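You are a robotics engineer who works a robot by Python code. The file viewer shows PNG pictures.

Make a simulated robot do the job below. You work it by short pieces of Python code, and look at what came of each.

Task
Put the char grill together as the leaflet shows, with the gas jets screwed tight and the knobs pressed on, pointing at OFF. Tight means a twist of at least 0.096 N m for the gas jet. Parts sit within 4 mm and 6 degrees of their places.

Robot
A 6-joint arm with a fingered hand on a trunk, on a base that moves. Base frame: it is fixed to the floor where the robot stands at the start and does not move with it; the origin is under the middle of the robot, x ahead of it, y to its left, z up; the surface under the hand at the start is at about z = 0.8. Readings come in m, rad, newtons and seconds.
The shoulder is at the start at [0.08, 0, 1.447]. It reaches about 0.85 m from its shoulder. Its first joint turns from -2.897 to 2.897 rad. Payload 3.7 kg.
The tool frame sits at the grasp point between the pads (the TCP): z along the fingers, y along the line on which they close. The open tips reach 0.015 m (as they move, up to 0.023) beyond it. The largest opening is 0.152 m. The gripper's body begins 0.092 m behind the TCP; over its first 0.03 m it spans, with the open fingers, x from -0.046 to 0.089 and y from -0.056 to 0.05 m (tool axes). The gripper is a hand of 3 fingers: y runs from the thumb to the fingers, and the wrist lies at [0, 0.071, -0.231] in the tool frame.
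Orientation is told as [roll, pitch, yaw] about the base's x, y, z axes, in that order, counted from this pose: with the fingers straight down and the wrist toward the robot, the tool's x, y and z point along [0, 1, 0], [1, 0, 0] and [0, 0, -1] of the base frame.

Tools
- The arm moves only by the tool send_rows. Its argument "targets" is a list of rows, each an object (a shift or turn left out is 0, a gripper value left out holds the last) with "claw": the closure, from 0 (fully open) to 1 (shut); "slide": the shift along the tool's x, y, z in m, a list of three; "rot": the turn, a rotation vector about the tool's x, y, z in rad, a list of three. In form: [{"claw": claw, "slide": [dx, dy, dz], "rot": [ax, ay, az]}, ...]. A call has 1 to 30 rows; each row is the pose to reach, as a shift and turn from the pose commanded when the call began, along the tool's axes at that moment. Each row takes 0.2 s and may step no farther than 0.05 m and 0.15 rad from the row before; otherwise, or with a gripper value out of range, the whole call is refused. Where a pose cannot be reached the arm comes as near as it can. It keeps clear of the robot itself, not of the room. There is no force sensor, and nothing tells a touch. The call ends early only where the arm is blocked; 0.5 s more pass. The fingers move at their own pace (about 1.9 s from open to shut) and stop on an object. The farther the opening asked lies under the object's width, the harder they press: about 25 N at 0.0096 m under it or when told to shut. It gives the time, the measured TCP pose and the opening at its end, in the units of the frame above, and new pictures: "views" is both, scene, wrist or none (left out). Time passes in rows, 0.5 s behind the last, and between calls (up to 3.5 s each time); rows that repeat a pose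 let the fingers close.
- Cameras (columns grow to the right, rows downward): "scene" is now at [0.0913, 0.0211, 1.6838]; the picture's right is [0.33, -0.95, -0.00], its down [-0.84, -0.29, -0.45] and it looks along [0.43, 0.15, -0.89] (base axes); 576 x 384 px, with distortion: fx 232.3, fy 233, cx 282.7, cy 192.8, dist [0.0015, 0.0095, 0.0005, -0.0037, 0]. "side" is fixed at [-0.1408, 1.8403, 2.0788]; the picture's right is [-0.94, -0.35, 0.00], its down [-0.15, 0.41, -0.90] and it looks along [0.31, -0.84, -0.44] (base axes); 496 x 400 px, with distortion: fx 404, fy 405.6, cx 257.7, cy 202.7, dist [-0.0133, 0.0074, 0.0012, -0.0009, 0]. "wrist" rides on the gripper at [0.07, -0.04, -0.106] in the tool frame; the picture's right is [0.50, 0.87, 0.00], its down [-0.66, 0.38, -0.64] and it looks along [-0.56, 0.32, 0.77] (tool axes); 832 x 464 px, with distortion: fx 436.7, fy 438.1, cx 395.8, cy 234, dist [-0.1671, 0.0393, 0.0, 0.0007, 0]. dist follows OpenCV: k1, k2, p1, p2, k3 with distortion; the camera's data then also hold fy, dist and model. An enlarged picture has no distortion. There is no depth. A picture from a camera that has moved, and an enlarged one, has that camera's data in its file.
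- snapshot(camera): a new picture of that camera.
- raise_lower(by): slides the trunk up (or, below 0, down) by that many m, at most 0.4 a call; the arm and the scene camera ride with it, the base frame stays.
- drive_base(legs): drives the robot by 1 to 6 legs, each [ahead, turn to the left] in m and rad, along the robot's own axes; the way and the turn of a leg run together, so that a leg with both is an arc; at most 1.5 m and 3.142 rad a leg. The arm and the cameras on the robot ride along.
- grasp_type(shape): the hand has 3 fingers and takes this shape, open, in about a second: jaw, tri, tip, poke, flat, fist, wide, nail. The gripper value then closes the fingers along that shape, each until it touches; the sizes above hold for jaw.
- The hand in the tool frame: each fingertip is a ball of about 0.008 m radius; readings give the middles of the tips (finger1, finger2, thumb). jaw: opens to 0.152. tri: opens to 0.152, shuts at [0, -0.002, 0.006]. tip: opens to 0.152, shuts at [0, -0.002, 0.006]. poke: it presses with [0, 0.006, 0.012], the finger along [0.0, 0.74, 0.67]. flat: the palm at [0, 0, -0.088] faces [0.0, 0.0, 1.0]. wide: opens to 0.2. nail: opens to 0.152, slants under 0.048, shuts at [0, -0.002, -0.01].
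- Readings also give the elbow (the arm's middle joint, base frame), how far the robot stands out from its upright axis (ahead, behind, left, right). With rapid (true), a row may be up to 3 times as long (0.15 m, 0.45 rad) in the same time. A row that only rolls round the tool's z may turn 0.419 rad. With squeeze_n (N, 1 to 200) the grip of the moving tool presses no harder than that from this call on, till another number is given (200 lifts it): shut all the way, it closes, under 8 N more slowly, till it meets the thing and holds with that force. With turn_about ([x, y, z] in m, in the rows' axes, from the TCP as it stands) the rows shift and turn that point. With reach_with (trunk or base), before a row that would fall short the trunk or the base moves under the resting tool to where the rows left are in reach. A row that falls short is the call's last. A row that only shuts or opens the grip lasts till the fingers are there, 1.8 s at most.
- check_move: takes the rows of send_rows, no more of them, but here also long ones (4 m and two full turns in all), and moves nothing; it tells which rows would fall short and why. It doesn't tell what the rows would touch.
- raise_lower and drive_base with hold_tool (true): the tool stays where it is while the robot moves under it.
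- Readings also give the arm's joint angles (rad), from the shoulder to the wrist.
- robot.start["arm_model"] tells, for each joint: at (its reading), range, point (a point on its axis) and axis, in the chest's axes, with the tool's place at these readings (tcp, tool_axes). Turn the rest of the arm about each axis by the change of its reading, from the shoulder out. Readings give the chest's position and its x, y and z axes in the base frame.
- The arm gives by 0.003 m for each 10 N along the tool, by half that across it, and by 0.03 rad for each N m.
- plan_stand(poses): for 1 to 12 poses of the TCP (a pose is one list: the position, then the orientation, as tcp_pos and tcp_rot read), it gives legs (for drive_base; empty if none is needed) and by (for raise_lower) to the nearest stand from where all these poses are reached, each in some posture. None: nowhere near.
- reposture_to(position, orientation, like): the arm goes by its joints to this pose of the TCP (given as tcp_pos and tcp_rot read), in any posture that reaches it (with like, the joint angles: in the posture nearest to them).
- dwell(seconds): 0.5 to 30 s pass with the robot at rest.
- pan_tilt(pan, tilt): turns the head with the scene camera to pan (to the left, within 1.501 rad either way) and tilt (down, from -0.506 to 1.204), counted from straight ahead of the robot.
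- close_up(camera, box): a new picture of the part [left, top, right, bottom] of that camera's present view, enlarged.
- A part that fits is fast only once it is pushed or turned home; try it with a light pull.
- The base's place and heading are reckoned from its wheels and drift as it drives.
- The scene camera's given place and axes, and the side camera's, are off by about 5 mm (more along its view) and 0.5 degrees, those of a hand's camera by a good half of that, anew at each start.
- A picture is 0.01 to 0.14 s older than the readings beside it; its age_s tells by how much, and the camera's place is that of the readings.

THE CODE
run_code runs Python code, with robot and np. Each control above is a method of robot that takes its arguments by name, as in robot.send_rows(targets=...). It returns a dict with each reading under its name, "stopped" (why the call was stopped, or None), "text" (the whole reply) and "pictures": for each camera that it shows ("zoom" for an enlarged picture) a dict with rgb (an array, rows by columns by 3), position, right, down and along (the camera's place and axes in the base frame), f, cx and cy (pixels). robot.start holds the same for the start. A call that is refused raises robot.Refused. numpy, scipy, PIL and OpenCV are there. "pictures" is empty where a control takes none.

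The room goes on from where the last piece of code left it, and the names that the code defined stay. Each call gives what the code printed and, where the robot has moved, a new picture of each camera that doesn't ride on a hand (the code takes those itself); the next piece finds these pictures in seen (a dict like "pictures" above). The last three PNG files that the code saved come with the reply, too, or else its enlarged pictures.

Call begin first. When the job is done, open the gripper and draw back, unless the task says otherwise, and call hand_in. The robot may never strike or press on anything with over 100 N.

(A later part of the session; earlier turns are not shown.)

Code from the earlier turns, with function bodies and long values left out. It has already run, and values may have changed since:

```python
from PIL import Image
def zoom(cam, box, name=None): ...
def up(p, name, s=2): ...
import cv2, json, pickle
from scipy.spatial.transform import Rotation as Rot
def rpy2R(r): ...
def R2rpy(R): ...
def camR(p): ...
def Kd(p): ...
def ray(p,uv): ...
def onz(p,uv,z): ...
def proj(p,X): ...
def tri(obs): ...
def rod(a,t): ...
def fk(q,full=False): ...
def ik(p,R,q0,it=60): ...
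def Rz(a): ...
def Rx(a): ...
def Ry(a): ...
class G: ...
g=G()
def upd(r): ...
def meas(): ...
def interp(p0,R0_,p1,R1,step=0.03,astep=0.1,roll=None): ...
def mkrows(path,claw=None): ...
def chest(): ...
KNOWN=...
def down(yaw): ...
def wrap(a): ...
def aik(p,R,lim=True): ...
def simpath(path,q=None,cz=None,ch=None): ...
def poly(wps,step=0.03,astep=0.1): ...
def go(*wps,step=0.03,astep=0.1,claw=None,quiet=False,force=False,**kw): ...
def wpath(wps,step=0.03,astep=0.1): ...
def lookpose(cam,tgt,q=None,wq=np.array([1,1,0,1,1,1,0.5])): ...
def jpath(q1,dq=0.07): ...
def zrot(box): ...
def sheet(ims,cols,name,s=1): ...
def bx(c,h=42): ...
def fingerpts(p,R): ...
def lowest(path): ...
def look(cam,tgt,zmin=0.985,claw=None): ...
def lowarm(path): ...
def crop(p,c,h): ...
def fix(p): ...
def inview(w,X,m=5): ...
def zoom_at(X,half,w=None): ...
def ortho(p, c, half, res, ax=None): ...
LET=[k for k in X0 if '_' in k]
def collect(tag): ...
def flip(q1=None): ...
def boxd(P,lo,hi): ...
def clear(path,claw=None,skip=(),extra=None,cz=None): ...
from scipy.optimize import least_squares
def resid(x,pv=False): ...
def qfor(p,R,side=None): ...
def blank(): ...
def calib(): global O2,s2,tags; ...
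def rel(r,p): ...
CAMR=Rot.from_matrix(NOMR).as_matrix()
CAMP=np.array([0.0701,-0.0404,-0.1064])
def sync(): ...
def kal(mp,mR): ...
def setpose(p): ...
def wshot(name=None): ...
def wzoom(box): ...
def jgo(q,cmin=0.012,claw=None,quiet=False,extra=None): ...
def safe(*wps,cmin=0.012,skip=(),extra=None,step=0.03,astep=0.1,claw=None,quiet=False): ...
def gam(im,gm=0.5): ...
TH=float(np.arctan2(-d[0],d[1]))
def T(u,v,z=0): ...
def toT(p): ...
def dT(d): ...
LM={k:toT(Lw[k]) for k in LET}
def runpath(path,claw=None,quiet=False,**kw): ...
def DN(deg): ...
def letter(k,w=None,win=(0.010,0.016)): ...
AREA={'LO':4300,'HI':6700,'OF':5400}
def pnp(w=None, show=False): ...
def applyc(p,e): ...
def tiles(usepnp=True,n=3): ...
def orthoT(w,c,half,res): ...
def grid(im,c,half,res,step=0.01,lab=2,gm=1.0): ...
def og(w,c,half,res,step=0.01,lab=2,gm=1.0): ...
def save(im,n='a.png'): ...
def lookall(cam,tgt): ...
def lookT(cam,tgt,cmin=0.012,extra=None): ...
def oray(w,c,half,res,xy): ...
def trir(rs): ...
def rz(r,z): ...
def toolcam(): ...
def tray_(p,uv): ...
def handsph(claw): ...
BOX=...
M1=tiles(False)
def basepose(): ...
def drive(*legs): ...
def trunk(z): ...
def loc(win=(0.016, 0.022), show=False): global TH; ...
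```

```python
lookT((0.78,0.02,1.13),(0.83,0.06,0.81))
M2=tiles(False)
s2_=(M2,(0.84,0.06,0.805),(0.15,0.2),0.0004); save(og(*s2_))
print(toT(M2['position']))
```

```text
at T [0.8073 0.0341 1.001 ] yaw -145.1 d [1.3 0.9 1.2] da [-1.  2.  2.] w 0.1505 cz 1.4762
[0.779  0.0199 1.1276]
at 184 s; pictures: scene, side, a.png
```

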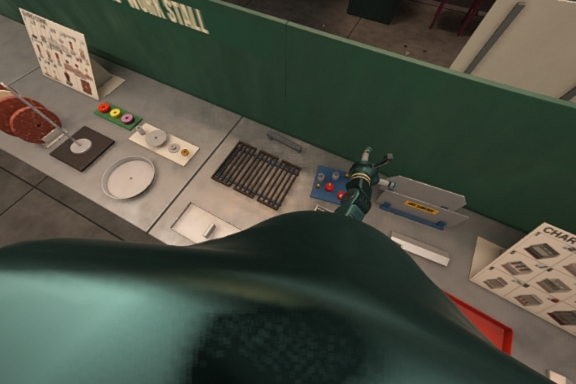

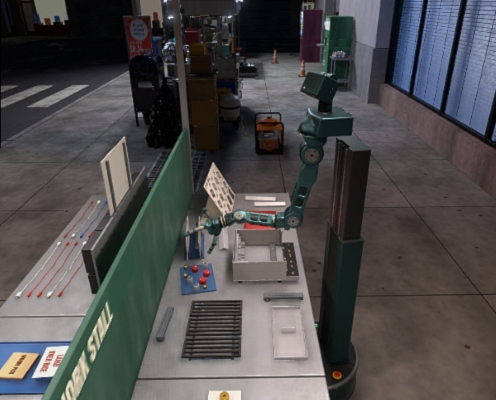

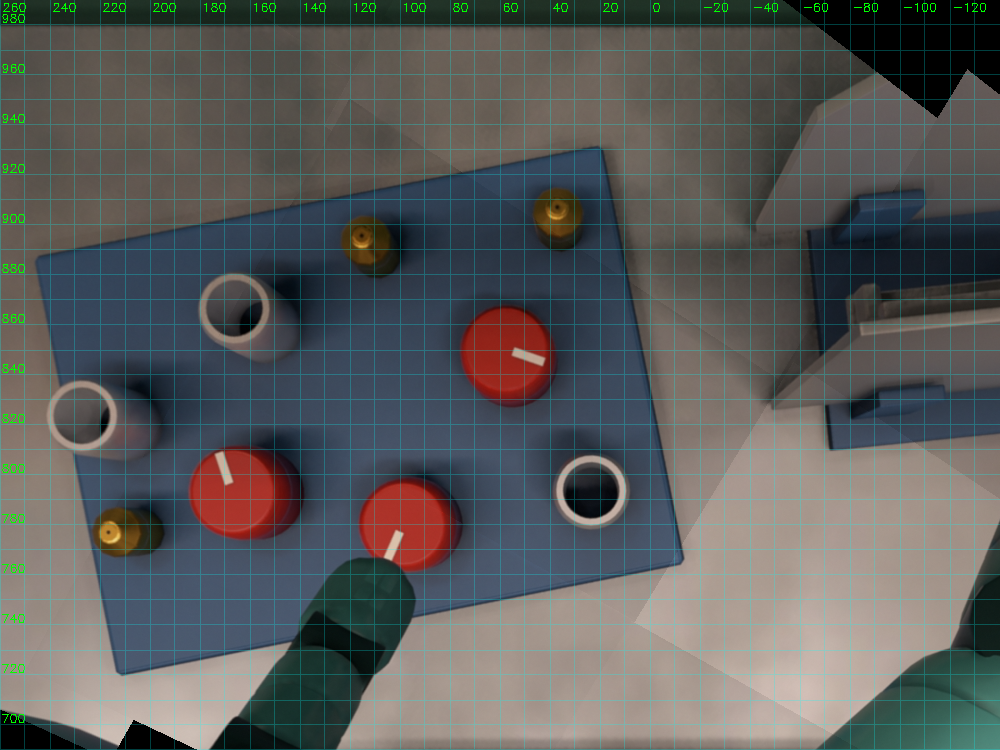

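```python
s1_=(M1,(0.81,0.10,0.815),(0.17,0.2),0.0004)
PART={}
for n,a,b in [('matFL',(150,251),(36,259)),('matFR',(700,142),(601,147)),('matNR',(778,544),(683,561)),('matNL',(231,652),(119,672)),
 ('jetA',(237,483),(108,532.5)),('jetB',(480,197),(361.5,236)),('jetC',(668,168),(557,208)),
 ('slvA',(216,360),(82,415)),('slvB',(362,257),(234,307)),('slvC',(708,432),(591,491)),
 ('knA_in',(355,434),(229,484)),('knA_out',(345,404),(220,453)),('knB_in',(519,480),(400,532)),('knC_in',(628,306),(513,352)),('knC_out',(658,316),(544,361)),
 ('front panel bottom L',(866,394),(773,407)),('guard bottom L',(852,221),(755,231)),('rack corner',(920,440),(830,448))]:
    X,e=trir([oray(*s1_,a),oray(*s2_,b)]); PART[n]=X; print('%-22s'%n,(X*1000).round(1),round(e*1000,1))
def sq(z): return crop(z,0,0)
sheet([sq(zoom_at(T(*PART['jetA'])-[0,0,0.01],0.018)),sq(zoom_at(T(*PART['jetC'])-[0,0,0.01],0.018))],2,'a.png')
```

```text
matFL                  [884.8 242.5 808.8] 0.2
matFR                  [928.7  19.  809.3] 0.5
matNR                  [765.5 -13.2 808.6] 0.2
matNL                  [721.6 209.6 808.8] 0.3
jetA                   [776.9 200.  832. ] 0.2
jetB                   [885.7 107.2 832. ] 0.0
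jetC                   [895.6  35.7 833.1] 0.2
slvA                   [819.2 205.8 838.1] 0.0
slvB                   [858.  151.3 837.8] 0.0
slvC                   [791.7  22.6 839.4] 0.5
knA_in                 [794.6 154.8 833.6] 0.2
knA_out                [806.  158.4 833.3] 0.0
knB_in                 [777.1  92.6 833.5] 0.2
knC_in                 [842.6  51.3 834.1] 0.2
knC_out                [839.4  40.  833.4] 0.3
front panel bottom L   [826.3 -48.8 809. ] 0.3
guard bottom L         [894.8 -41.7 811.4] 0.8
rack corner            [810.6 -72.8 804.3] 0.4
at 184 s; pictures: a.png
```

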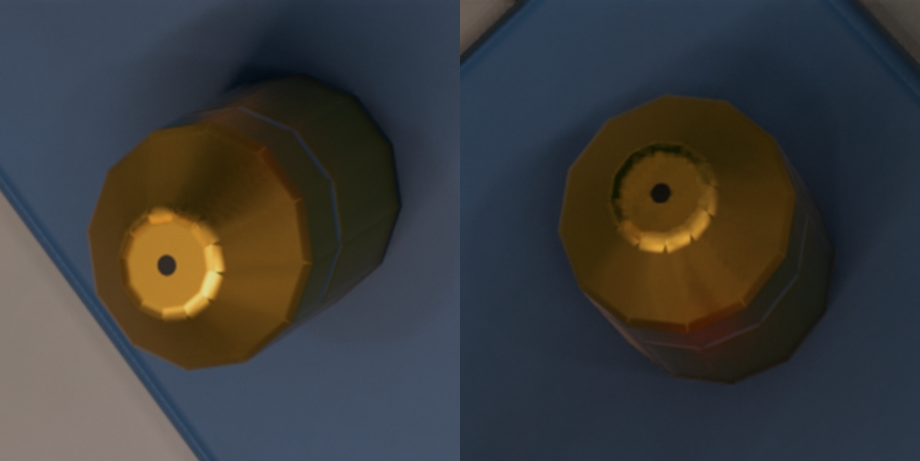

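```python
BOX['wall']=([0.976,-3,0],[1.1,3,1.45]); BOX['table']=([0.268,-0.95,0.7],[1.0,2,0.805])
BOX['rack']=([0.80,-0.40,0.8],[0.93,-0.04,0.93]); BOX['mat']=([0.72,-0.02,0.8],[0.93,0.245,0.809])
CYL={'jetA':(0.7769,0.200,0.0095,0.8325),'jetB':(0.8857,0.1072,0.0095,0.8325),'jetC':(0.8956,0.0357,0.0095,0.8325),
'slvA':(0.8192,0.2058,0.013,0.839),'slvB':(0.858,0.1513,0.013,0.839),'slvC':(0.7917,0.0226,0.013,0.839),
'knA':(0.7922,0.1540,0.018,0.834),'knB':(0.7793,0.0916,0.018,0.834),'knC':(0.8433,0.0536,0.018,0.834)}
def clear(path,claw=None,skip=(),extra=None,cz=None):
    H=handsph(g.claw if claw is None else claw)
    if extra is not None: H=np.vstack([H,extra])
    c,C=chest(); c=c.copy()
    if cz is not None: c[2]=cz
    best=(9,None,None); q=np.array(g.r['joint angles'],float)
    for i,(p,R) in enumerate(path):
        P=p+H[:,:3]@R.T; rad=H[:,3]
        so=aik(C.T@(p-c),C.T@R,False)
        if so:
            q=min(so,key=lambda s:np.abs(s[0]-q).sum())[0]; pts=fk(q,True)[2]; e=c+C@pts[2]; w=c+C@pts[4]
            P=np.vstack([P]+[e+(w-e)*t for t in (0,0.25,0.5,0.75)]); rad=np.r_[rad,0.06,0.05,0.045,0.045]
        Q=toT(P); ds={}
        for k,(lo,hi) in BOX.items():
            if k not in skip: ds[k]=boxd(Q,lo,hi)-rad
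        for k,(u,v,rr,zt) in CYL.items():
            if k in skip: continue
            d=np.c_[np.hypot(Q[:,0]-u,Q[:,1]-v)-rr,Q[:,2]-zt]; ds[k]=np.linalg.norm(np.maximum(d,0),axis=1)+np.minimum(d.max(1),0)-rad
        for k,d in ds.items():
            if d.min()<best[0]: best=(round(float(d.min()),4),k,(i,int(d.argmin())))
    return best
def czrange(poses):
    ok=[]
    c,C=chest()
    for cz in np.arange(1.10,1.481,0.01):
        cc=c.copy();cc[2]=cz; m=9
        for p,R in poses:
            so=[min(s[1],s[0][3]-0.3) for s in aik(C.T@(p-cc),C.T@R) if s[2]==(1,-1)]
            m=min(m,so[0] if so else -1)
        if m>0.03: ok.append((round(cz,2),round(m,2)))
    return [(float(a),float(b)) for a,b in ok]
def grasps(name,z,claw,yaws):
    u,v=CYL[name][:2]
    for y in yaws:
        cr=czrange([(T(u,v,z),DN(y)),(T(u,v,z+0.06),DN(y))])
        print(y,clear([(T(u,v,z),DN(y))],claw,skip=(name,'mat','table'),cz=cr[len(cr)//2][0] if cr else None),cr[:1],cr[-1:])
grasps('jetA',0.827,0.8,[140,145,148,152,156]); grasps('jetB',0.827,0.8,[125,135,145,155]); grasps('jetC',0.827,0.8,[115,125,135,145,155])
jgo(qfor(T(0.62,0.2,1.08),DN(-130)))
flip(-0.7)
blank()
```

```text
140 (0.0001, 'knA', (0, 18)) [(1.13, 0.04)] [(1.43, 0.14)]
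145 (0.0027, 'knA', (0, 18)) [(1.12, 0.04)] [(1.44, 0.05)]
148 (0.0044, 'knA', (0, 18)) [(1.11, 0.03)] [(1.44, 0.14)]
152 (0.0025, 'slvA', (0, 18)) [(1.11, 0.05)] [(1.44, 0.22)]
156 (0.0, 'slvA', (0, 18)) [(1.1, 0.04)] [(1.45, 0.11)]
125 (0.0218, 'slvB', (0, 12)) [(1.1, 0.31)] [(1.24, 0.12)]
135 (0.0157, 'slvB', (0, 12)) [(1.1, 0.34)] [(1.27, 0.11)]
145 (0.0096, 'slvB', (0, 12)) [(1.1, 0.38)] [(1.29, 0.15)]
155 (0.0038, 'slvB', (0, 12)) [(1.1, 0.26)] [(1.31, 0.09)]
115 (-0.0076, 'rack', (0, 1)) [(1.1, 0.36)] [(1.18, 0.11)]
125 (-0.0116, 'rack', (0, 1)) [(1.1, 0.39)] [(1.22, 0.15)]
135 (-0.012, 'rack', (0, 1)) [(1.1, 0.42)] [(1.25, 0.15)]
145 (-0.012, 'rack', (0, 1)) [(1.1, 0.34)] [(1.27, 0.17)]
155 (-0.012, 'rack', (0, 1)) [(1.1, 0.18)] [(1.29, 0.11)]
at T [0.6224 0.1998 1.0806] yaw -130.0 d [ 2.3 -0.4  0.5] da [-2. -4.  0.] w 0.1505 cz 1.4762
at T [0.5044 0.4681 1.0977] yaw -165.8 d [-0.3  1.4  0.3] da [-1.  1. -4.] w 0.1505 cz 1.4762
at 207 s; pictures: scene, side, a.png
```

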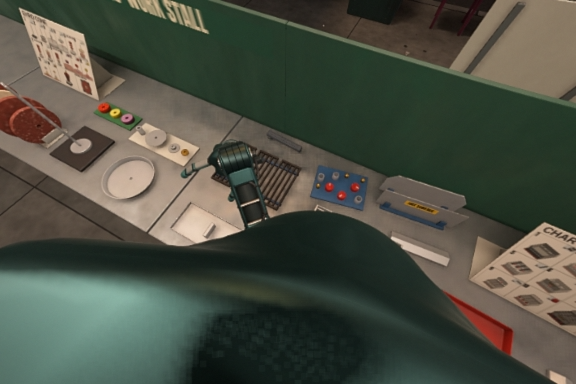

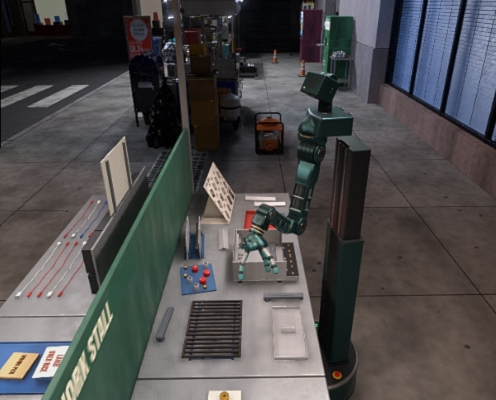

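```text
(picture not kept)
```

```python
jgo(qfor(T(0.7769,0.2,1.02),DN(148)),claw=0.8)
trunk(1.36)
safe((T(0.7769,0.2,0.875),DN(148)),step=0.015)
w=wshot('a.png')
z=zoom_at(T(0.7769,0.2,0.825),0.03); save(z['rgb'],'b.png')
print(proj(z,T(0.7769,0.2,0.8325)))
```

```text
at T [0.7775 0.1992 1.0197] yaw 148.1 d [ 0.5 -0.9 -0.4] da [3. 0. 1.] w 0.0318 cz 1.4762
chest 1.3604 tcp [0.7777 0.2006 0.9044]
at T [0.7766 0.1999 0.8737] yaw 148.0 d [-0.3 -0.1 -1.3] da [-5.  2.  0.] w 0.0311 cz 1.3604
[[415.981  263.8403]]
at 212 s; pictures: scene, side, a.png, b.png
```

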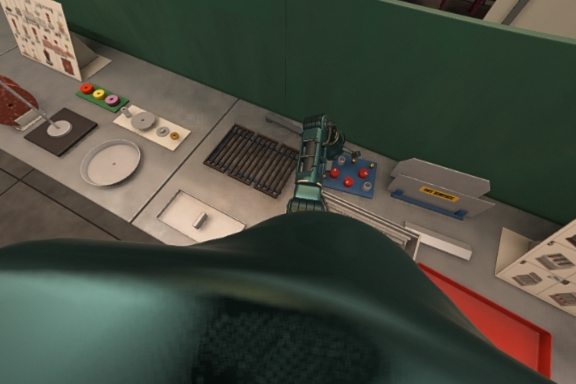

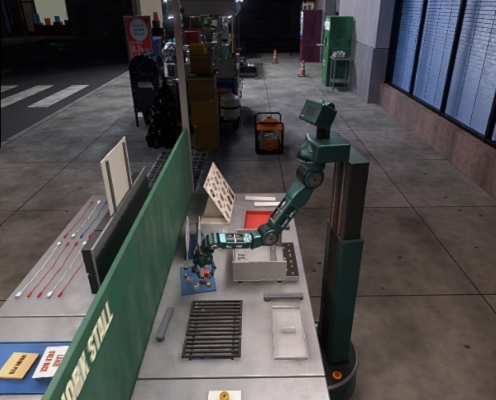

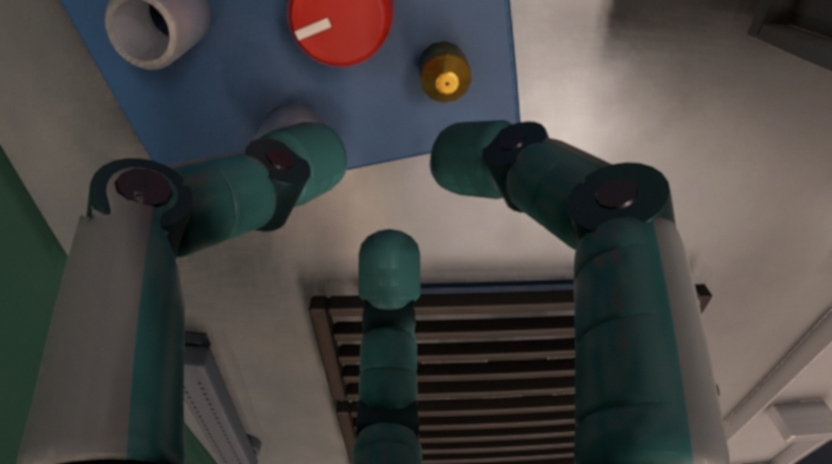

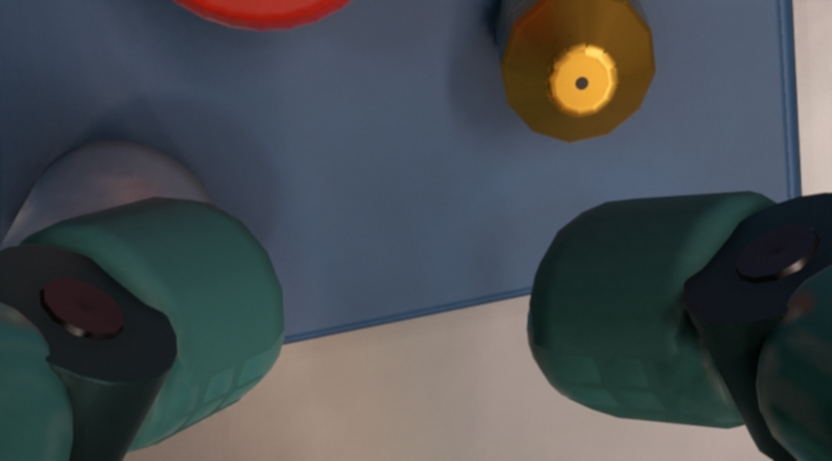

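```python
print('dot',toT(onz(z,(582,83),0.8325)), 'native',toT(onz(w,(447,84),0.8325)))
print('knA in',toT(onz(w,(331,23),0.834)),'out',toT(onz(w,(296,36),0.834)))
print('slvB',toT(onz(w,(142,33),0.839)))
print(basepose(), g.r['text'])
pp=robot.snapshot(camera='wrist')['pictures']['wrist']; print(toT(pp['position']),toT(w['position']),pp['along'],w['along'])
save(og(w,(0.80,0.16,0.8325),(0.1,0.12),0.0003))
```

```text
dot [0.7568 0.1774 0.8325] native [0.7569 0.1774 0.8325]
knA in [0.7947 0.1551 0.834 ] out [0.8066 0.1585 0.834 ]
slvB [0.8567 0.1516 0.839 ]
(array([0.1931, 0.0757]), np.float64(9.42170082522265)) time: 212.4
tcp_pos: [0.6653, 0.4301, 0.8737]
tcp_rot: [0.005, 0.001, 2.96]
width: 0.0311
shape: jaw
fingertips: [[0.0197, 0.0121, 0.0065], [-0.0204, 0.0123, 0.0066], [-0.0004, -0.0242, 0.0056]]
joint angles: [-0.161, 0.538, 0.0, 1.236, -0.541, -1.323, -2.248]
elbow: [0.3943, 0.2731, 1.0882]
joints allow a turn about the tool's z of: [1.222, -0.524]
trunk travel left (down, up): [-0.721, 0.119]
robot x, y, heading: [0.1683, 0.1001, 0.541]
stands out: [0.653, 0.268, 0.304, 0.304]
chest position: [0.1685, 0.1019, 1.3604]
chest axes: [[0.8585, 0.5128, -0.0002], [-0.5128, 0.8585, 0.0], [0.0001, 0.0001, 1.0]]
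head pan, tilt: [0.333, 1.098]
[0.7754 0.119  0.9802] [0.7722 0.1219 0.9794] [-0.2136  0.6024 -0.7691] [-0.213   0.6041 -0.7679]
at 212 s; pictures: a.png
```

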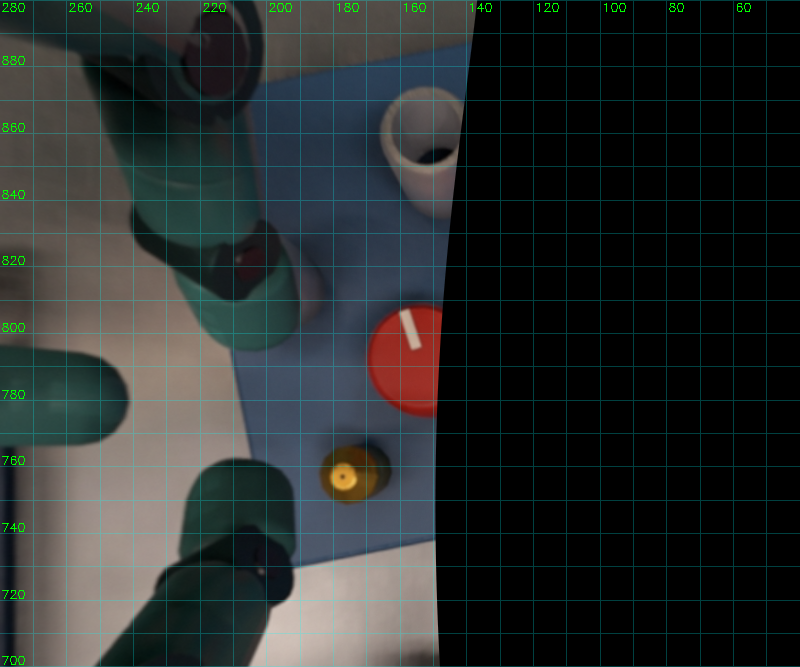

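```python
CYL['jetA']=(0.7569,0.1774,0.0095,0.8325)
grasps('jetA',0.827,0.8,[86,95,100,105,110,115])
def jetdot(guess,half=0.02,w=None):
    # the dark orifice on the jet's top
    X=T(*guess); z=zoom_at(X,half,w); im,P=ortho(z,X,half*0.7,0.00005); f=im.astype('f4')
    gr=f[...,0]-f[...,2]
    a=cv2.GaussianBlur(gr,(0,0),7); ring=np.zeros((101,101),'f4'); cv2.circle(ring,(50,50),36,1,22); ring/=ring.sum()
    b=cv2.filter2D(gr,-1,ring); s=(b-a); 
    ys,xs=np.unravel_index(s.argmax(),s.shape)
    sub=cv2.GaussianBlur(gr,(0,0),2)[ys-30:ys+31,xs-30:xs+31]
    if sub.shape!=(61,61): return None,im,z
    m=sub<(a[ys,xs]+b[ys,xs])/2; n,lab=cv2.connectedComponents(m.astype('u1')); m=lab==lab[30,30]
    Xd=P[ys-30:ys+31,xs-30:xs+31][m].mean(0)
    im=im.copy(); cv2.circle(im,(int(xs),int(ys)),25,(0,255,0),1)
    return toT(Xd),im,z
safe((T(0.7569,0.1774,0.875),DN(100)),step=0.015)
wshot(); X,im,z=jetdot((0.7569,0.1774,0.8325)); print(X); sheet([g.w['rgb'],cv2.resize(im,(464,464))],2,'a.png',0.8)
```

```text
86 (0.008, 'slvA', (0, 13)) [(1.34, 0.05)] [(1.37, 0.14)]
95 (0.0068, 'knA', (0, 17)) [(1.31, 0.05)] [(1.39, 0.17)]
100 (0.0047, 'knA', (0, 18)) [(1.29, 0.04)] [(1.4, 0.15)]
105 (0.0019, 'knA', (0, 18)) [(1.27, 0.04)] [(1.41, 0.12)]
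110 (-0.0007, 'knA', (0, 18)) [(1.25, 0.04)] [(1.42, 0.09)]
115 (-0.003, 'knA', (0, 18)) [(1.23, 0.03)] [(1.42, 0.23)]
at T [0.7578 0.1772 0.8739] yaw 100.1 d [ 0.9 -0.2 -1.1] da [-4.  0.  1.] w 0.0312 cz 1.3604
[0.755  0.1781 0.8325]
at 215 s; pictures: scene, side, a.png
```

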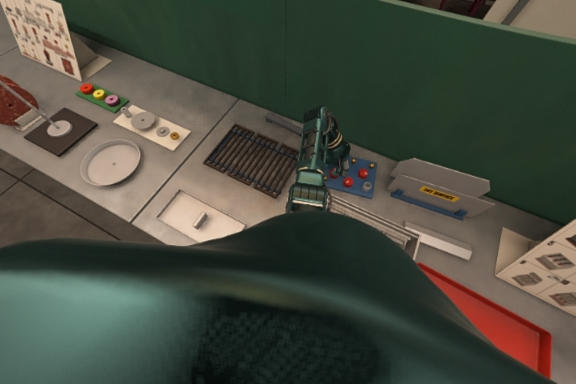

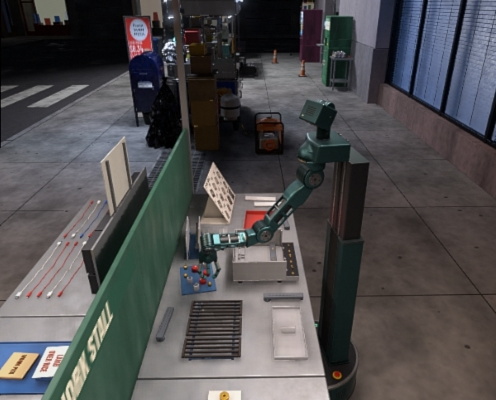

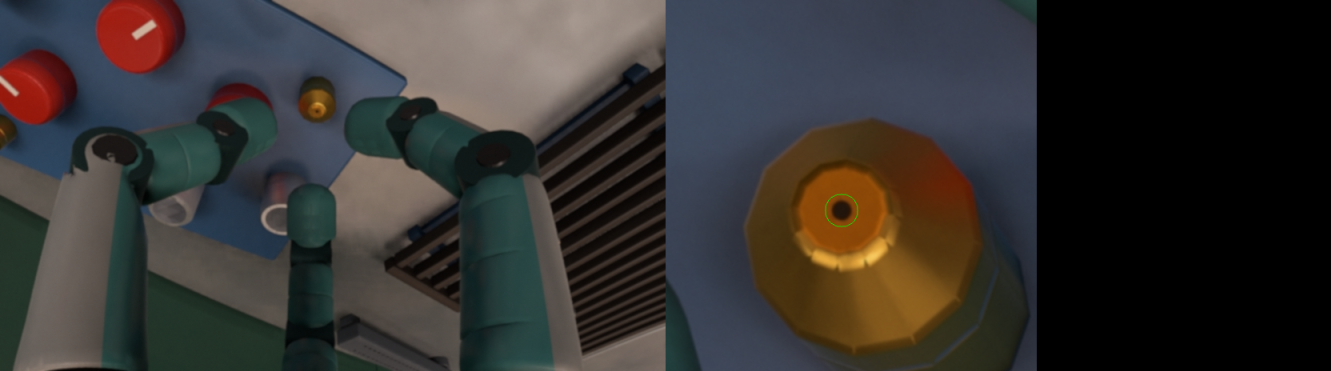

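```python
g.lastrot={}
def kal(mp,mR,key='tcp'):
    a=g.Pp/(g.Pp+1); g.p=g.p+a*(mp-g.p); g.Pp*=1-a
    if key in g.lastrot and Rot.from_matrix(mR@g.lastrot[key].T).magnitude()<0.0011: return
    g.lastrot[key]=mR
    b=g.Pr/(g.Pr+1); g.R=Rot.from_rotvec(b*Rot.from_matrix(mR@g.R.T).as_rotvec()).as_matrix()@g.R; g.Pr*=1-b
def wshot(name=None):
    p=robot.snapshot(camera='wrist')['pictures']['wrist']
    mR=camR(p)@CAMR.T; mp=p['position']-mR@CAMP
    if g.free:
        if getattr(g,'tshot',None)!=g.r['time']: kal(mp,mR,'cam')
        g.cp,g.cR=g.p.copy(),g.R.copy()
    else:
        a,b=meas(); g.cp=(a+mp)/2; g.cR=Rot.from_rotvec(0.5*Rot.from_matrix(mR@b.T).as_rotvec()).as_matrix()@b
    g.tshot=g.r['time']; g.w=setpose(p)
    if name: Image.fromarray(p['rgb']).save(name)
    return p
JD=[(z,X)]
for zz in [0.85,0.828]:
    safe((T(0.7562,0.1785,zz),DN(96)),step=0.008,cmin=0.002,skip=('jetA','mat','table'))
    wshot(); X,im,z=jetdot((0.756,0.178,0.8325)); print(X); JD.append((z,X))
sheet([g.w['rgb'],cv2.resize(im,(464,464))],2,'a.png',0.8)
print(trir([(toT(z['position']),(X-toT(z['position']))/np.linalg.norm(X-toT(z['position']))) for z,X in JD]))
```

```text
at T [0.7558 0.1775 0.8503] yaw 95.9 d [-0.4 -1.   0.3] da [-5. -2. -1.] w 0.0312 cz 1.3604
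[0.7551 0.1771 0.8325]
at T [0.7558 0.179  0.8295] yaw 95.8 d [-0.4  0.5  1.5] da [-3. -1. -3.] w 0.0312 cz 1.3604
[0.7544 0.1766 0.8325]
(array([0.7568, 0.1787, 0.8287]), np.float64(0.0007619918070495219))
at 217 s; pictures: scene, side, a.png
```

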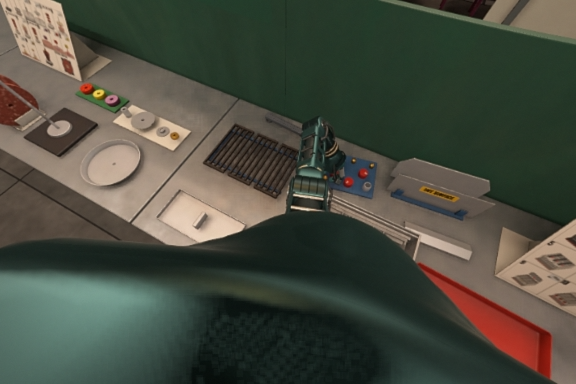

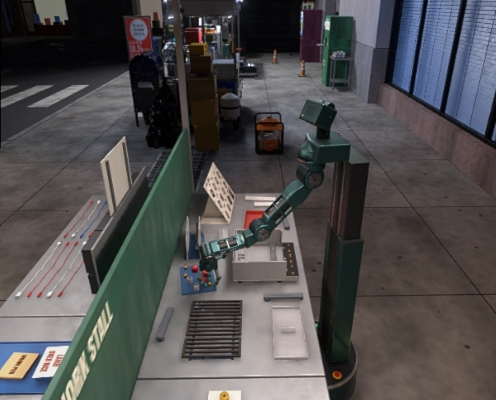

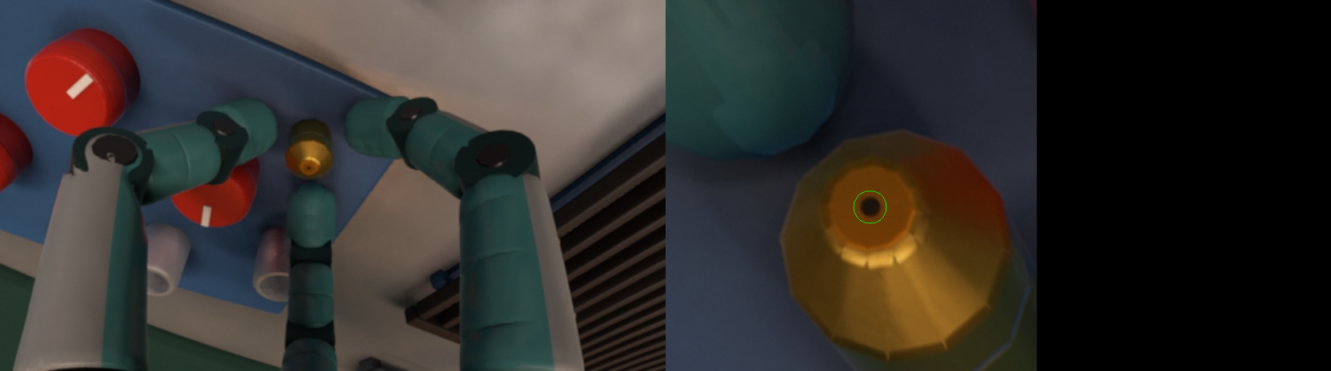

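```python
BOX['mat']=([0.72,-0.02,0.8],[0.93,0.245,0.805]); BOX['table']=([0.268,-0.95,0.7],[1.0,2,0.801])
CYL={k:(u,v,r_,z_-0.003) for k,(u,v,r_,z_) in CYL.items()}
def hold(n=1,claw=None,**kw):
    rows=[{} if claw is None else {'claw':float(claw)} for _ in range(n)]
    if claw is None: rows=[{'slide':[0,0,0]} for _ in range(n)]
    r=upd(robot.send_rows(targets=rows,**kw))
    if claw is not None: g.claw=claw
    if r['stopped']: print('!!',r['text'])
    return r
def tips():
    F=np.array(g.r['fingertips']); A=np.c_[2*F[:,:2],np.ones(3)]; s=np.linalg.solve(A,(F[:,:2]**2).sum(1))
    return 'tips %s circle c %s r %.1f w %.1f'%((F*1000).round(1).tolist(),(s[:2]*1000).round(1),1000*np.sqrt(s[2]+s[0]**2+s[1]**2),g.r['width']*1000)
safe((T(0.7566,0.1786,0.823),DN(96)),step=0.004,cmin=0.002,skip=('jetA','mat','table'))
wshot(); X,im,z=jetdot((0.7566,0.1786,0.829)); print(X)
r=hold(3,1.0,squeeze_n=7); print(tips()); print(r['text'])
wshot(); X2,im2,z=jetdot((0.7566,0.1786,0.829)); print(X2)
sheet([g.w['rgb'],cv2.resize(im2,(464,464))],2,'a.png',0.8)
```

```text
at T [0.7567 0.1772 0.8228] yaw 95.8 d [ 0.1 -1.4 -0.2] da [ 4.  4. -3.] w 0.0312 cz 1.3604
[0.7566 0.178  0.829 ]
tips [[12.5, 8.3, 6.6], [-14.9, 8.0, 5.6], [-0.1, -15.4, 5.2]] circle c [-1.1  0.3] r 15.8 w 15.4
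time: 218.8
tcp_pos: [0.6528, 0.4035, 0.8242]
tcp_rot: [0.004, -0.004, 2.05]
width: 0.0154
shape: jaw
fingertips: [[0.0125, 0.0083, 0.0066], [-0.0149, 0.008, 0.0056], [-0.0001, -0.0154, 0.0052]]
joint angles: [-0.161, 0.7, 0.0, 0.742, -0.674, -1.613, -1.323]
elbow: [0.4288, 0.2981, 1.1243]
joints allow a turn about the tool's z of: [0.349, -1.396]
trunk travel left (down, up): [-0.721, 0.119]
robot x, y, heading: [0.1683, 0.1001, 0.543]
stands out: [0.629, 0.268, 0.304, 0.304]
chest position: [0.1678, 0.1016, 1.3604]
chest axes: [[0.8585, 0.5128, 0.0004], [-0.5128, 0.8585, -0.0001], [-0.0004, -0.0001, 1.0]]
head pan, tilt: [0.333, 1.098]
[0.757  0.1776 0.829 ]
at 219 s; pictures: scene, side, a.png
```

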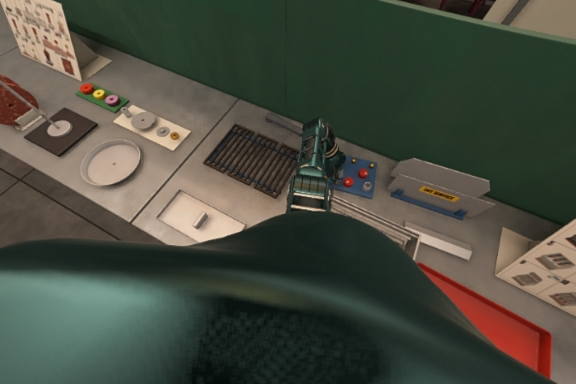

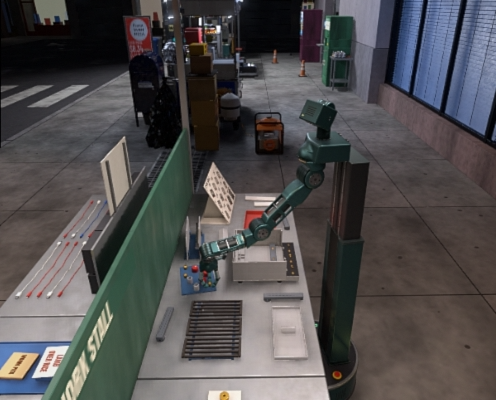

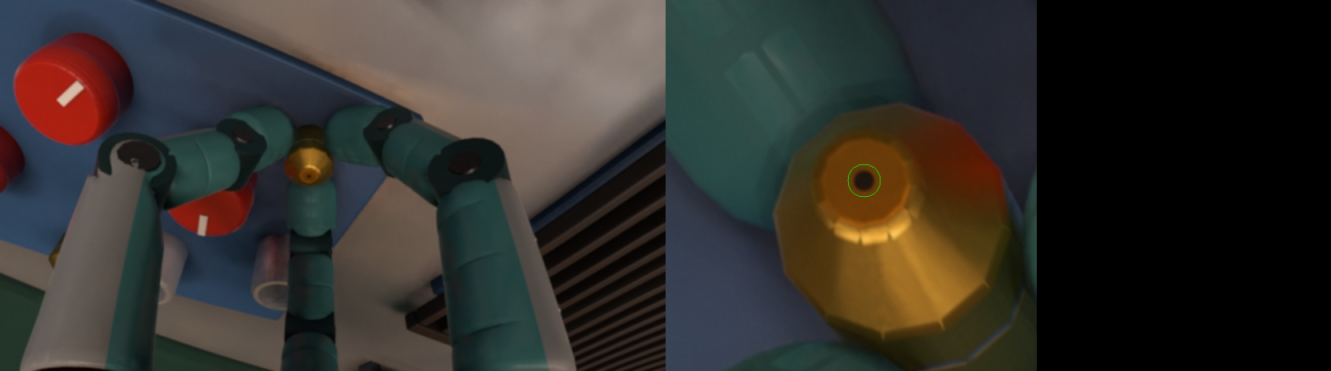

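```python
def tool2img(z,P): return proj(z,z['tcp'][0]+np.atleast_2d(P)@z['tcp'][1].T)
def circ(c,r,n=48,ph=0): 
    a=ph+np.arange(n+1)*2*np.pi/n; return np.array(c)+np.c_[r*np.cos(a),r*np.sin(a),0*a]
def draw(im,pts,col=(0,255,0),s=1):
    cv2.polylines(im,[np.round(pts*s*16).astype('i4')],False,col,1,cv2.LINE_AA,4)
def intool(z,X): return z['tcp'][1].T@(X-z['tcp'][0])
dot0=intool(z,T(*X2)); print('dot in tool',dot0*1000)
def heldjet(dot,name='a.png'):
    w=wshot(); z=zoom_at(w['tcp'][0]+w['tcp'][1]@(dot+[0,0,0.012]),0.014); im=z['rgb'].copy()
    for h,rr in [(0,0.0007),(0.006,0.009),(0.024,0.009)]: draw(im,tool2img(z,circ(dot+[0,0,h],rr)))
    return z,im
za,ia=heldjet(dot0)
safe((T(0.7566,0.1786,0.85),None),step=0.006,cmin=0.002,skip=('jetA','mat','table'))
safe((T(0.7566,0.1786,0.90),None),step=0.015,cmin=0.002,skip=('jetA','mat','table'))
print(tips()); zb,ib=heldjet(dot0)
sheet([ia[:,150:680],ib[:,150:680]],2,'a.png')
```

```text
dot in tool [-0.2117 -0.6913 -5.8957]
at T [0.7551 0.1784 0.8489] yaw 95.8 d [-1.5 -0.2 -1.1] da [ 3.  2. -2.] w 0.0157 cz 1.3604
at T [0.7561 0.178  0.8991] yaw 95.8 d [-0.5 -0.6 -0.9] da [ 3.  4. -2.] w 0.0157 cz 1.3603
tips [[13.0, 7.1, 6.2], [-14.0, 8.4, 6.0], [0.1, -14.7, 6.4]] circle c [-0.8  0.6] r 15.3 w 15.7
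at 221 s; pictures: scene, side, a.png
```

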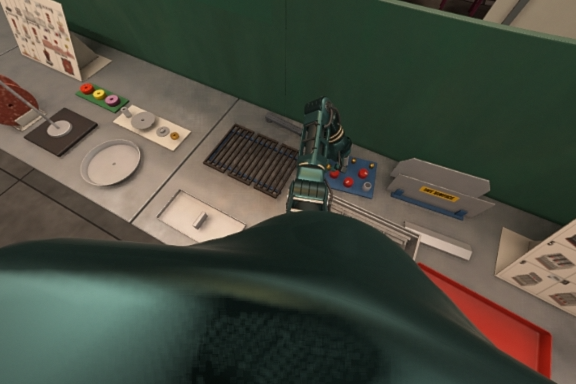

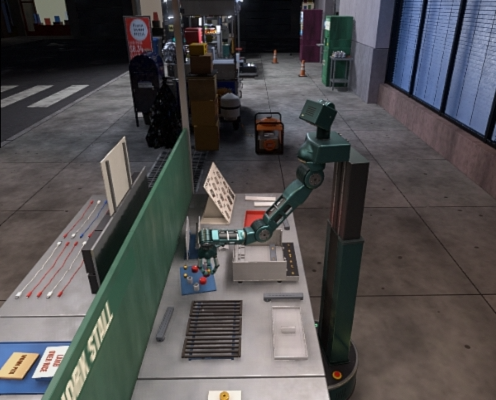

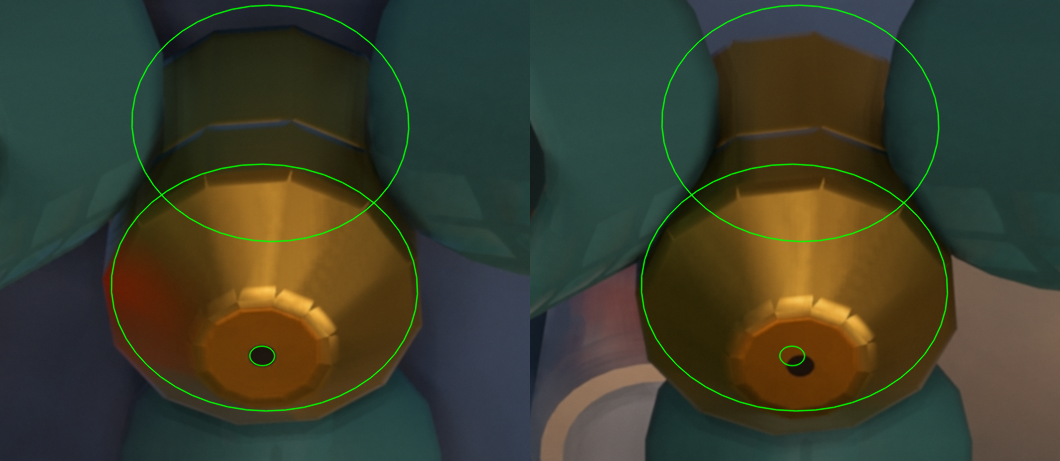

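```python
def fitjet(z,obs,free):
    def f(x):
        d=dict(base); d.update(zip(free,x)); out=[]
        Rj=Rot.from_rotvec([d['ax'],d['ay'],0]).as_matrix()
        for lev,k,uv in obs:
            a=d['ph']+k*np.pi/6; r_=0 if lev=='dot' else d['R']; h=0 if lev=='dot' else d[lev]
            P=np.array([d['x'],d['y'],d['z']])+Rj@np.array([r_*np.cos(a),r_*np.sin(a),h])
            out+=list(tool2img(z,P)[0]-[uv[0]+150,uv[1]])
        return np.array(out)
    s=least_squares(f,[base[k] for k in free],x_scale=1e-3); d=dict(base); d.update(zip(free,s.x))
    print({k:round(float(v)*1000,2) for k,v in d.items()},'rms',np.std(s.fun).round(2)); return d
base=dict(x=dot0[0],y=dot0[1],z=dot0[2],ax=0,ay=0,ph=np.radians(-20),R=0.009,hc=0.006,hs=0.012,hb=0.024)
obsa=[('dot',0,(262,356)),('hb',0,(295,25)),('hb',-1,(214,29)),('hs',0,(293,121)),('hs',-1,(209,126)),('hc',0,(291,172)),('hc',-1,(205,177)),('hc',3,(422,325)),('hc',4,(386,385)),('hc',5,(316,421)),('hc',6,(237,423)),('hc',7,(163,395)),('hc',8,(112,343)),('hc',9,(103,275))]
da_=fitjet(za,obsa,['x','y','ph','R','hc','hs','hb'])
base=da_
obsb=[('dot',0,(800-530,365)),('hb',0,(814-530,31)),('hb',-1,(733-530,41)),('hs',0,(822-530,128)),('hs',-1,(736-530,135)),('hc',0,(824-530,179)),('hc',-1,(738-530,186)),('hc',3,(957-530,328)),('hc',4,(922-530,392)),('hc',5,(854-530,428)),('hc',6,(775-530,436)),('hc',8,(648-530,359))]
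db_=fitjet(zb,obsb,['x','y','z','ph','ax','ay']); blank()
```

```text
{'x': -0.26, 'y': -0.7, 'z': -5.9, 'ax': 0.0, 'ay': 0.0, 'ph': -340.89, 'R': 9.44, 'hc': 5.09, 'hs': 10.1, 'hb': 21.12} rms 1.36
{'x': 0.24, 'y': -0.32, 'z': -7.12, 'ax': 41.37, 'ay': -30.2, 'ph': -357.85, 'R': 9.44, 'hc': 5.09, 'hs': 10.1, 'hb': 21.12} rms 1.18
at 221 s; pictures: a.png
```

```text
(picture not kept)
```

```python
BOX['mat']=([0.72,-0.02,0.8],[0.93,0.245,0.8085]); BOX['table']=([0.268,-0.95,0.7],[1.0,2,0.804])
del CYL['jetA']; CYL={k:(u,v,r_,z_+0.002) for k,(u,v,r_,z_) in CYL.items()}
g.claw=1.0
trunk(1.476)
safe((T(0.68,0.12,1.03),DN(140)))
drive([-0.20,0])
safe((T(0.37,-0.03,0.97),DN(140)))
loc(); save(g.w['rgb'])
```

```text
chest 1.4752 tcp [0.755  0.178  1.0147]
at T [0.6809 0.12   1.0306] yaw 140.1 d [ 0.9 -0.   0.6] da [2. 4. 2.] w 0.0163 cz 1.4752
base (array([-0.0044,  0.041 ]), np.float64(8.90603880960489)) stopped None [] tcp [0.4827 0.0862 1.0295]
at T [ 0.3692 -0.0307  0.9703] yaw 139.9 d [-0.8 -0.7  0.3] da [ 1. -2. -1.] w 0.0164 cz 1.4765
loc n 2 shift mm [-1.2 -3.4] rot deg -0.14 res 0.27 scale 0.9960
loc n 4 shift mm [0. 0.] rot deg 0.03 res 0.34 scale 0.9961
at 230 s; pictures: scene, side, a.png
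```

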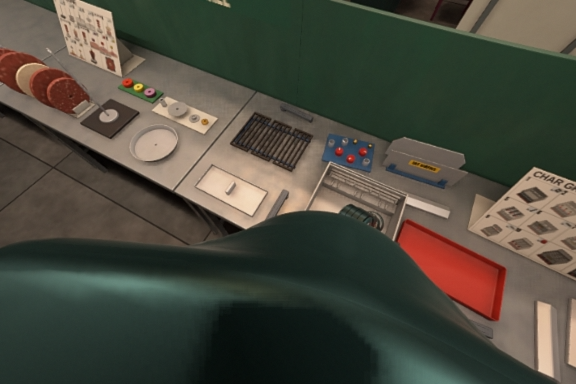

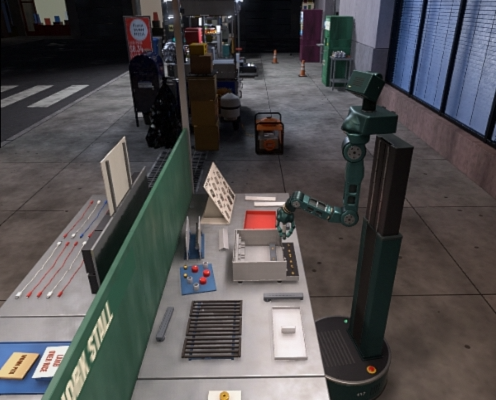

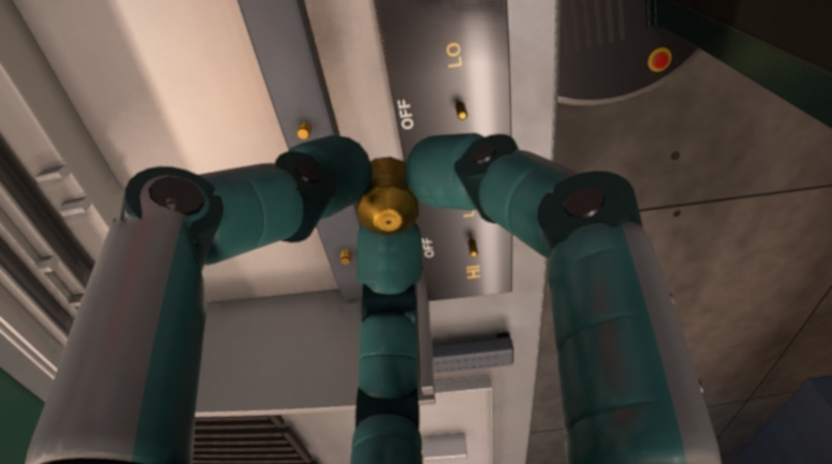

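```python
from scipy.ndimage import map_coordinates
def edgefit(zs,model,x0,prior,ranges=(14,8,5,3),blur=1.2,minc=2.0):
    # model(x) -> list of (P0,P1) segments in the base frame; the fit pulls them onto the strongest edges
    zs=zs if isinstance(zs,list) else [zs]; x0=np.array(x0,float); x=x0.copy(); prior=np.array(prior,float)
    F=[cv2.GaussianBlur(gam(z['rgb'],0.6).astype('f4'),(0,0),blur) for z in zs]
    def pts(x):
        S=np.array(model(x)); return (S[:,0]+S[:,1])/2,S[:,1]
    for Rg in ranges:
        M,E=pts(x); D=[]
        for z,f in zip(zs,F):
            a=proj(z,M);t=proj(z,E)-a;t/=np.linalg.norm(t,axis=1)[:,None]+1e-9;n=np.c_[-t[:,1],t[:,0]]
            s=np.arange(-Rg-1,Rg+1.01,0.5); Q=a[:,None]+s[None,:,None]*n[:,None]
            ok=(Q[...,0].min(1)>1)&(Q[...,0].max(1)<f.shape[1]-2)&(Q[...,1].min(1)>1)&(Q[...,1].max(1)<f.shape[0]-2)
            I=np.stack([sum(map_coordinates(f[...,c],[Q[...,1]+k*t[:,1:2],Q[...,0]+k*t[:,0:1]],order=1) for k in (-2,0,2))/3 for c in range(3)],-1)
            gr=np.linalg.norm(I[:,4:]-I[:,:-4],axis=-1); ss=s[2:-2]; j=(gr*(1-0.3*(ss/Rg)**2)).argmax(1); st=gr[np.arange(len(j)),j]
            ok&=st>minc; D.append((z,ok,a+ss[j][:,None]*n,n))
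        def f_(x):
            M,_=pts(x); return np.concatenate([((proj(z,M)-q)*n).sum(1)[ok] for z,ok,q,n in D]+[(x-x0)/prior])
        s_=least_squares(f_,x,loss='cauchy',f_scale=max(1,Rg/5),x_scale=prior); x=s_.x
    r=s_.fun[:-len(x)]; return x,(float(np.median(np.abs(r)).round(2)),len(r))
def segs(P,n=1,trim=0.0):
    out=[]
    for a,b in zip(P[:-1],P[1:]):
        for k in range(n): t0=trim+(1-2*trim)*k/n;t1=trim+(1-2*trim)*(k+1)/n; out.append((a+(b-a)*t0,a+(b-a)*t1))
    return out
def over(z,S,col=(0,255,0),im=None):
    im=z['rgb'].copy() if im is None else im
    for a,b in S: draw(im,proj(z,[a,b]),col)
    return im
def jetmodel(x,tcp):
    # x: base centre in the tool (3), tilt (2), phase
    Rj=Rot.from_rotvec([x[3],x[4],0]).as_matrix(); ph=x[5]; S=[]
    def ring(h,k0,k1,n): 
        a=ph+np.arange(k0,k1+1)*np.pi/6; return segs(x[:3]+np.c_[0.00944*np.cos(a),0.00944*np.sin(a),0*a-h]@Rj.T,n,0.1)
    S+=ring(0,-1,0,4)+ring(0,0,1,3)[:2]+ring(0,-2,-1,3)[1:]+ring(0.01102,-1,0,4)+ring(0.01102,0,1,3)[:2]+ring(0.01102,-2,-1,3)[1:]+ring(0.01603,3,8,3)
    S+=segs(x[:3]+circ([0,0,-0.02112],0.0008,12)@Rj.T)
    return [(tcp[0]+tcp[1]@a,tcp[0]+tcp[1]@b) for a,b in S]
def heldjet(x0=None):
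    x0=np.array([-0.0004,-0.0008,0.014,0,0,-0.3]) if x0 is None else x0
    w=g.w; z=zoom_at(w['tcp'][0]+w['tcp'][1]@(x0[:3]-[0,0,0.009]),0.014)
    x,q=edgefit(z,lambda x:jetmodel(x,z['tcp']),x0,[0.002,0.002,0.002,0.08,0.08,0.3])
    print('jet base in tool mm',(x[:3]*1000).round(2),'tilt deg',np.degrees(x[3:5]).round(1),'ph %.1f'%np.degrees(x[5]),q)
    return x,over(z,jetmodel(x,z['tcp']))[:,170:660]
def findcirc(c,r,half=0.012,rng=0.003,fitr=False,arc=None):
    X=T(*c); z=zoom_at(X,half); res=r/40; im,P=ortho(z,X,r*1.2+rng,res); f=cv2.GaussianBlur(gam(im,0.7).astype('f4'),(0,0),1.2)
    gx=cv2.Sobel(f,-1,1,0);gy=cv2.Sobel(f,-1,0,1); a=np.linspace(0,2*np.pi,72,endpoint=False); n=int(rng/res); H=im.shape[0]; sc=np.zeros((2*n+1,2*n+1))
    for t in a:
        x0=int(round((H-1)/2+40*np.cos(t)))-n;y0=int(round((H-1)/2+40*np.sin(t)))-n
        sc+=np.sqrt(np.linalg.norm(gx[y0:y0+2*n+1,x0:x0+2*n+1]*np.cos(t)+gy[y0:y0+2*n+1,x0:x0+2*n+1]*np.sin(t),axis=-1))
    iy,ix=np.unravel_index(sc.argmax(),sc.shape); c0=np.array([c[0]-(iy-n)*res,c[1]-(ix-n)*res,r])
    md=lambda x:segs(circ(T(x[0],x[1],c[2]),x[2],36))
    x,q=edgefit(z,md,c0,[0.002,0.002,0.0005],ranges=(6,4,3))
    o=over(z,md(x)); W=o.shape[1]
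    return x,q,o[:,max(0,W//2-245):W//2+245]
STUD={'L':0.1022,'M':0.0,'R':-0.1022}; SU=0.4282; SZ=0.8484
safe((T(SU,0,0.92),DN(140))); safe((T(SU,0,0.8874),DN(140)),step=0.01)
wshot('b.png')
xj,i1=heldjet(np.array([-0.0004,-0.0012,0.014,0.04,-0.03,-0.358]))
xs,q,i2=findcirc((SU,0,SZ),0.00275); print(xs,q)
sheet([i1,i2],2,'a.png')
```

```text
at T [0.4292 0.0019 0.9204] yaw 140.0 d [1.  1.9 0.4] da [-2.  1. -0.] w 0.0164 cz 1.4764
at T [ 0.4282 -0.0002  0.8886] yaw 140.0 d [-0.  -0.2  1.2] da [-2.  1. -0.] w 0.0156 cz 1.4751
jet base in tool mm [-0.54 -1.21 14.21] tilt deg [ 2.8 -2.8] ph -21.0 (0.35, 42)
[0.4286 0.0011 0.003 ] (0.28, 36)
at 232 s; pictures: scene, side, b.png, a.png
```

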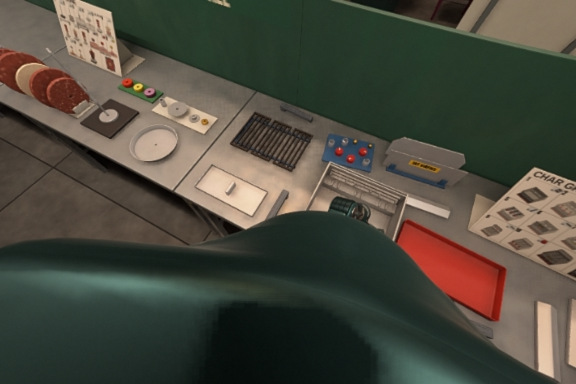

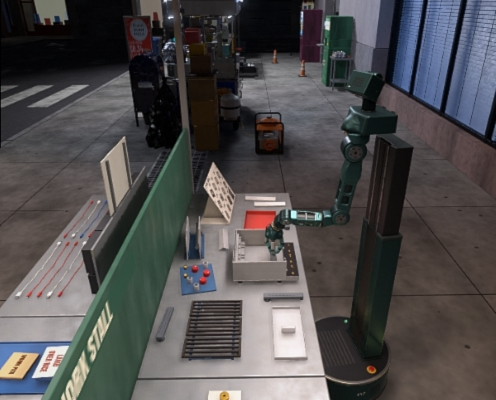

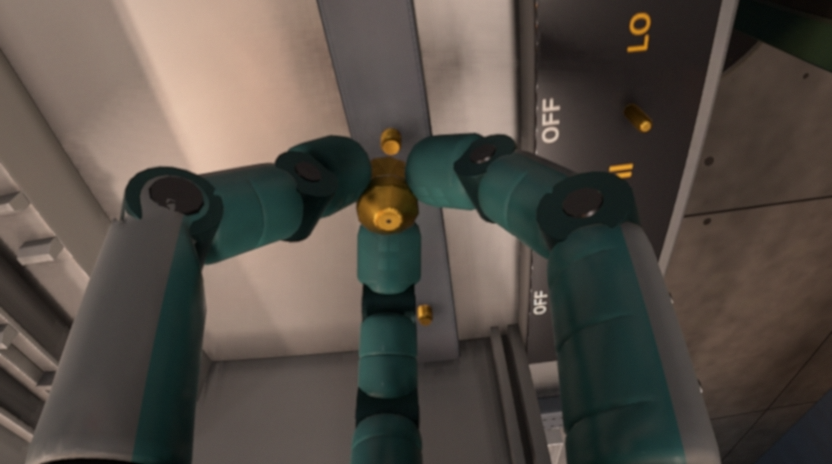

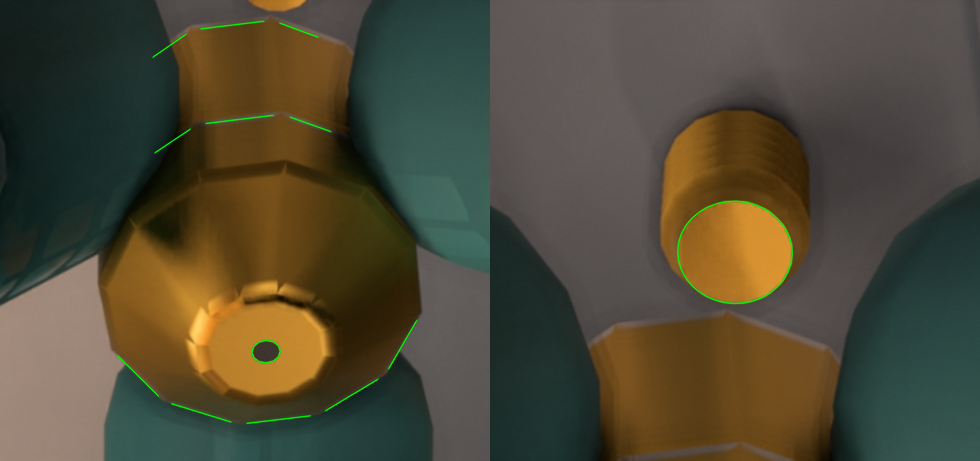

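```python
def jetpose(uvz,yaw,xj):
    R=DN(yaw)@Rot.from_rotvec([xj[3],xj[4],0]).as_matrix().T; return T(*uvz)-R@xj[:3],R
go(jetpose((xs[0],xs[1],SZ+0.025),140,xj),step=0.005,astep=0.03)
wshot(); xj,i1=heldjet(xj); xs,q,i2=findcirc((SU,0,SZ),0.003); print(xs,q)
ims=[]
go(jetpose((xs[0],xs[1],SZ+0.003),140,xj),step=0.005)
g.free=False
for dz in [0.001,-0.001,-0.003]:
    go(jetpose((xs[0],xs[1],SZ+dz),140,xj),step=0.001)
    wshot(); x2,i1=heldjet(xj); ims.append(i1)
sheet(ims,3,'a.png',0.8)
```

```text
at T [0.4289 0.0017 0.8871] yaw 139.7 d [ 0.7  0.1 -0.6] da [-3. -0. -4.] w 0.0167 cz 1.4751
jet base in tool mm [-0.63 -0.95 13.9 ] tilt deg [ 2.5 -2.3] ph -20.2 (0.35, 42)
[0.4278 0.0019 0.003 ] (0.06, 36)
at T [0.4261 0.0028 0.8642] yaw 139.9 d [-1.3  0.7 -1.1] da [-2.  1. -0.] w 0.017 cz 1.4751
at T [0.4273 0.0008 0.8648] yaw 139.9 d [-0.2 -1.2  1.5] da [-4. -1. -0.] w 0.0164 cz 1.4751
jet base in tool mm [ 0.2 -1.6 12.8] tilt deg [ 2.8 -2.7] ph -21.2 (0.11, 42)
at T [0.4282 0.0009 0.8601] yaw 139.9 d [ 0.7 -1.1 -1.2] da [-4. -1. -0.] w 0.0169 cz 1.4751
jet base in tool mm [ 0.46 -1.49 12.59] tilt deg [ 2.3 -1.6] ph -21.2 (0.09, 42)
at T [0.4273 0.0005 0.8582] yaw 140.0 d [-0.2 -1.5 -1.1] da [-0.  0.  1.] w 0.0174 cz 1.4751
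jet base in tool mm [ 0.34 -1.46 12.6 ] tilt deg [ 2.4 -2.7] ph -21.0 (0.15, 42)
at 237 s; pictures: scene, side, a.png
```

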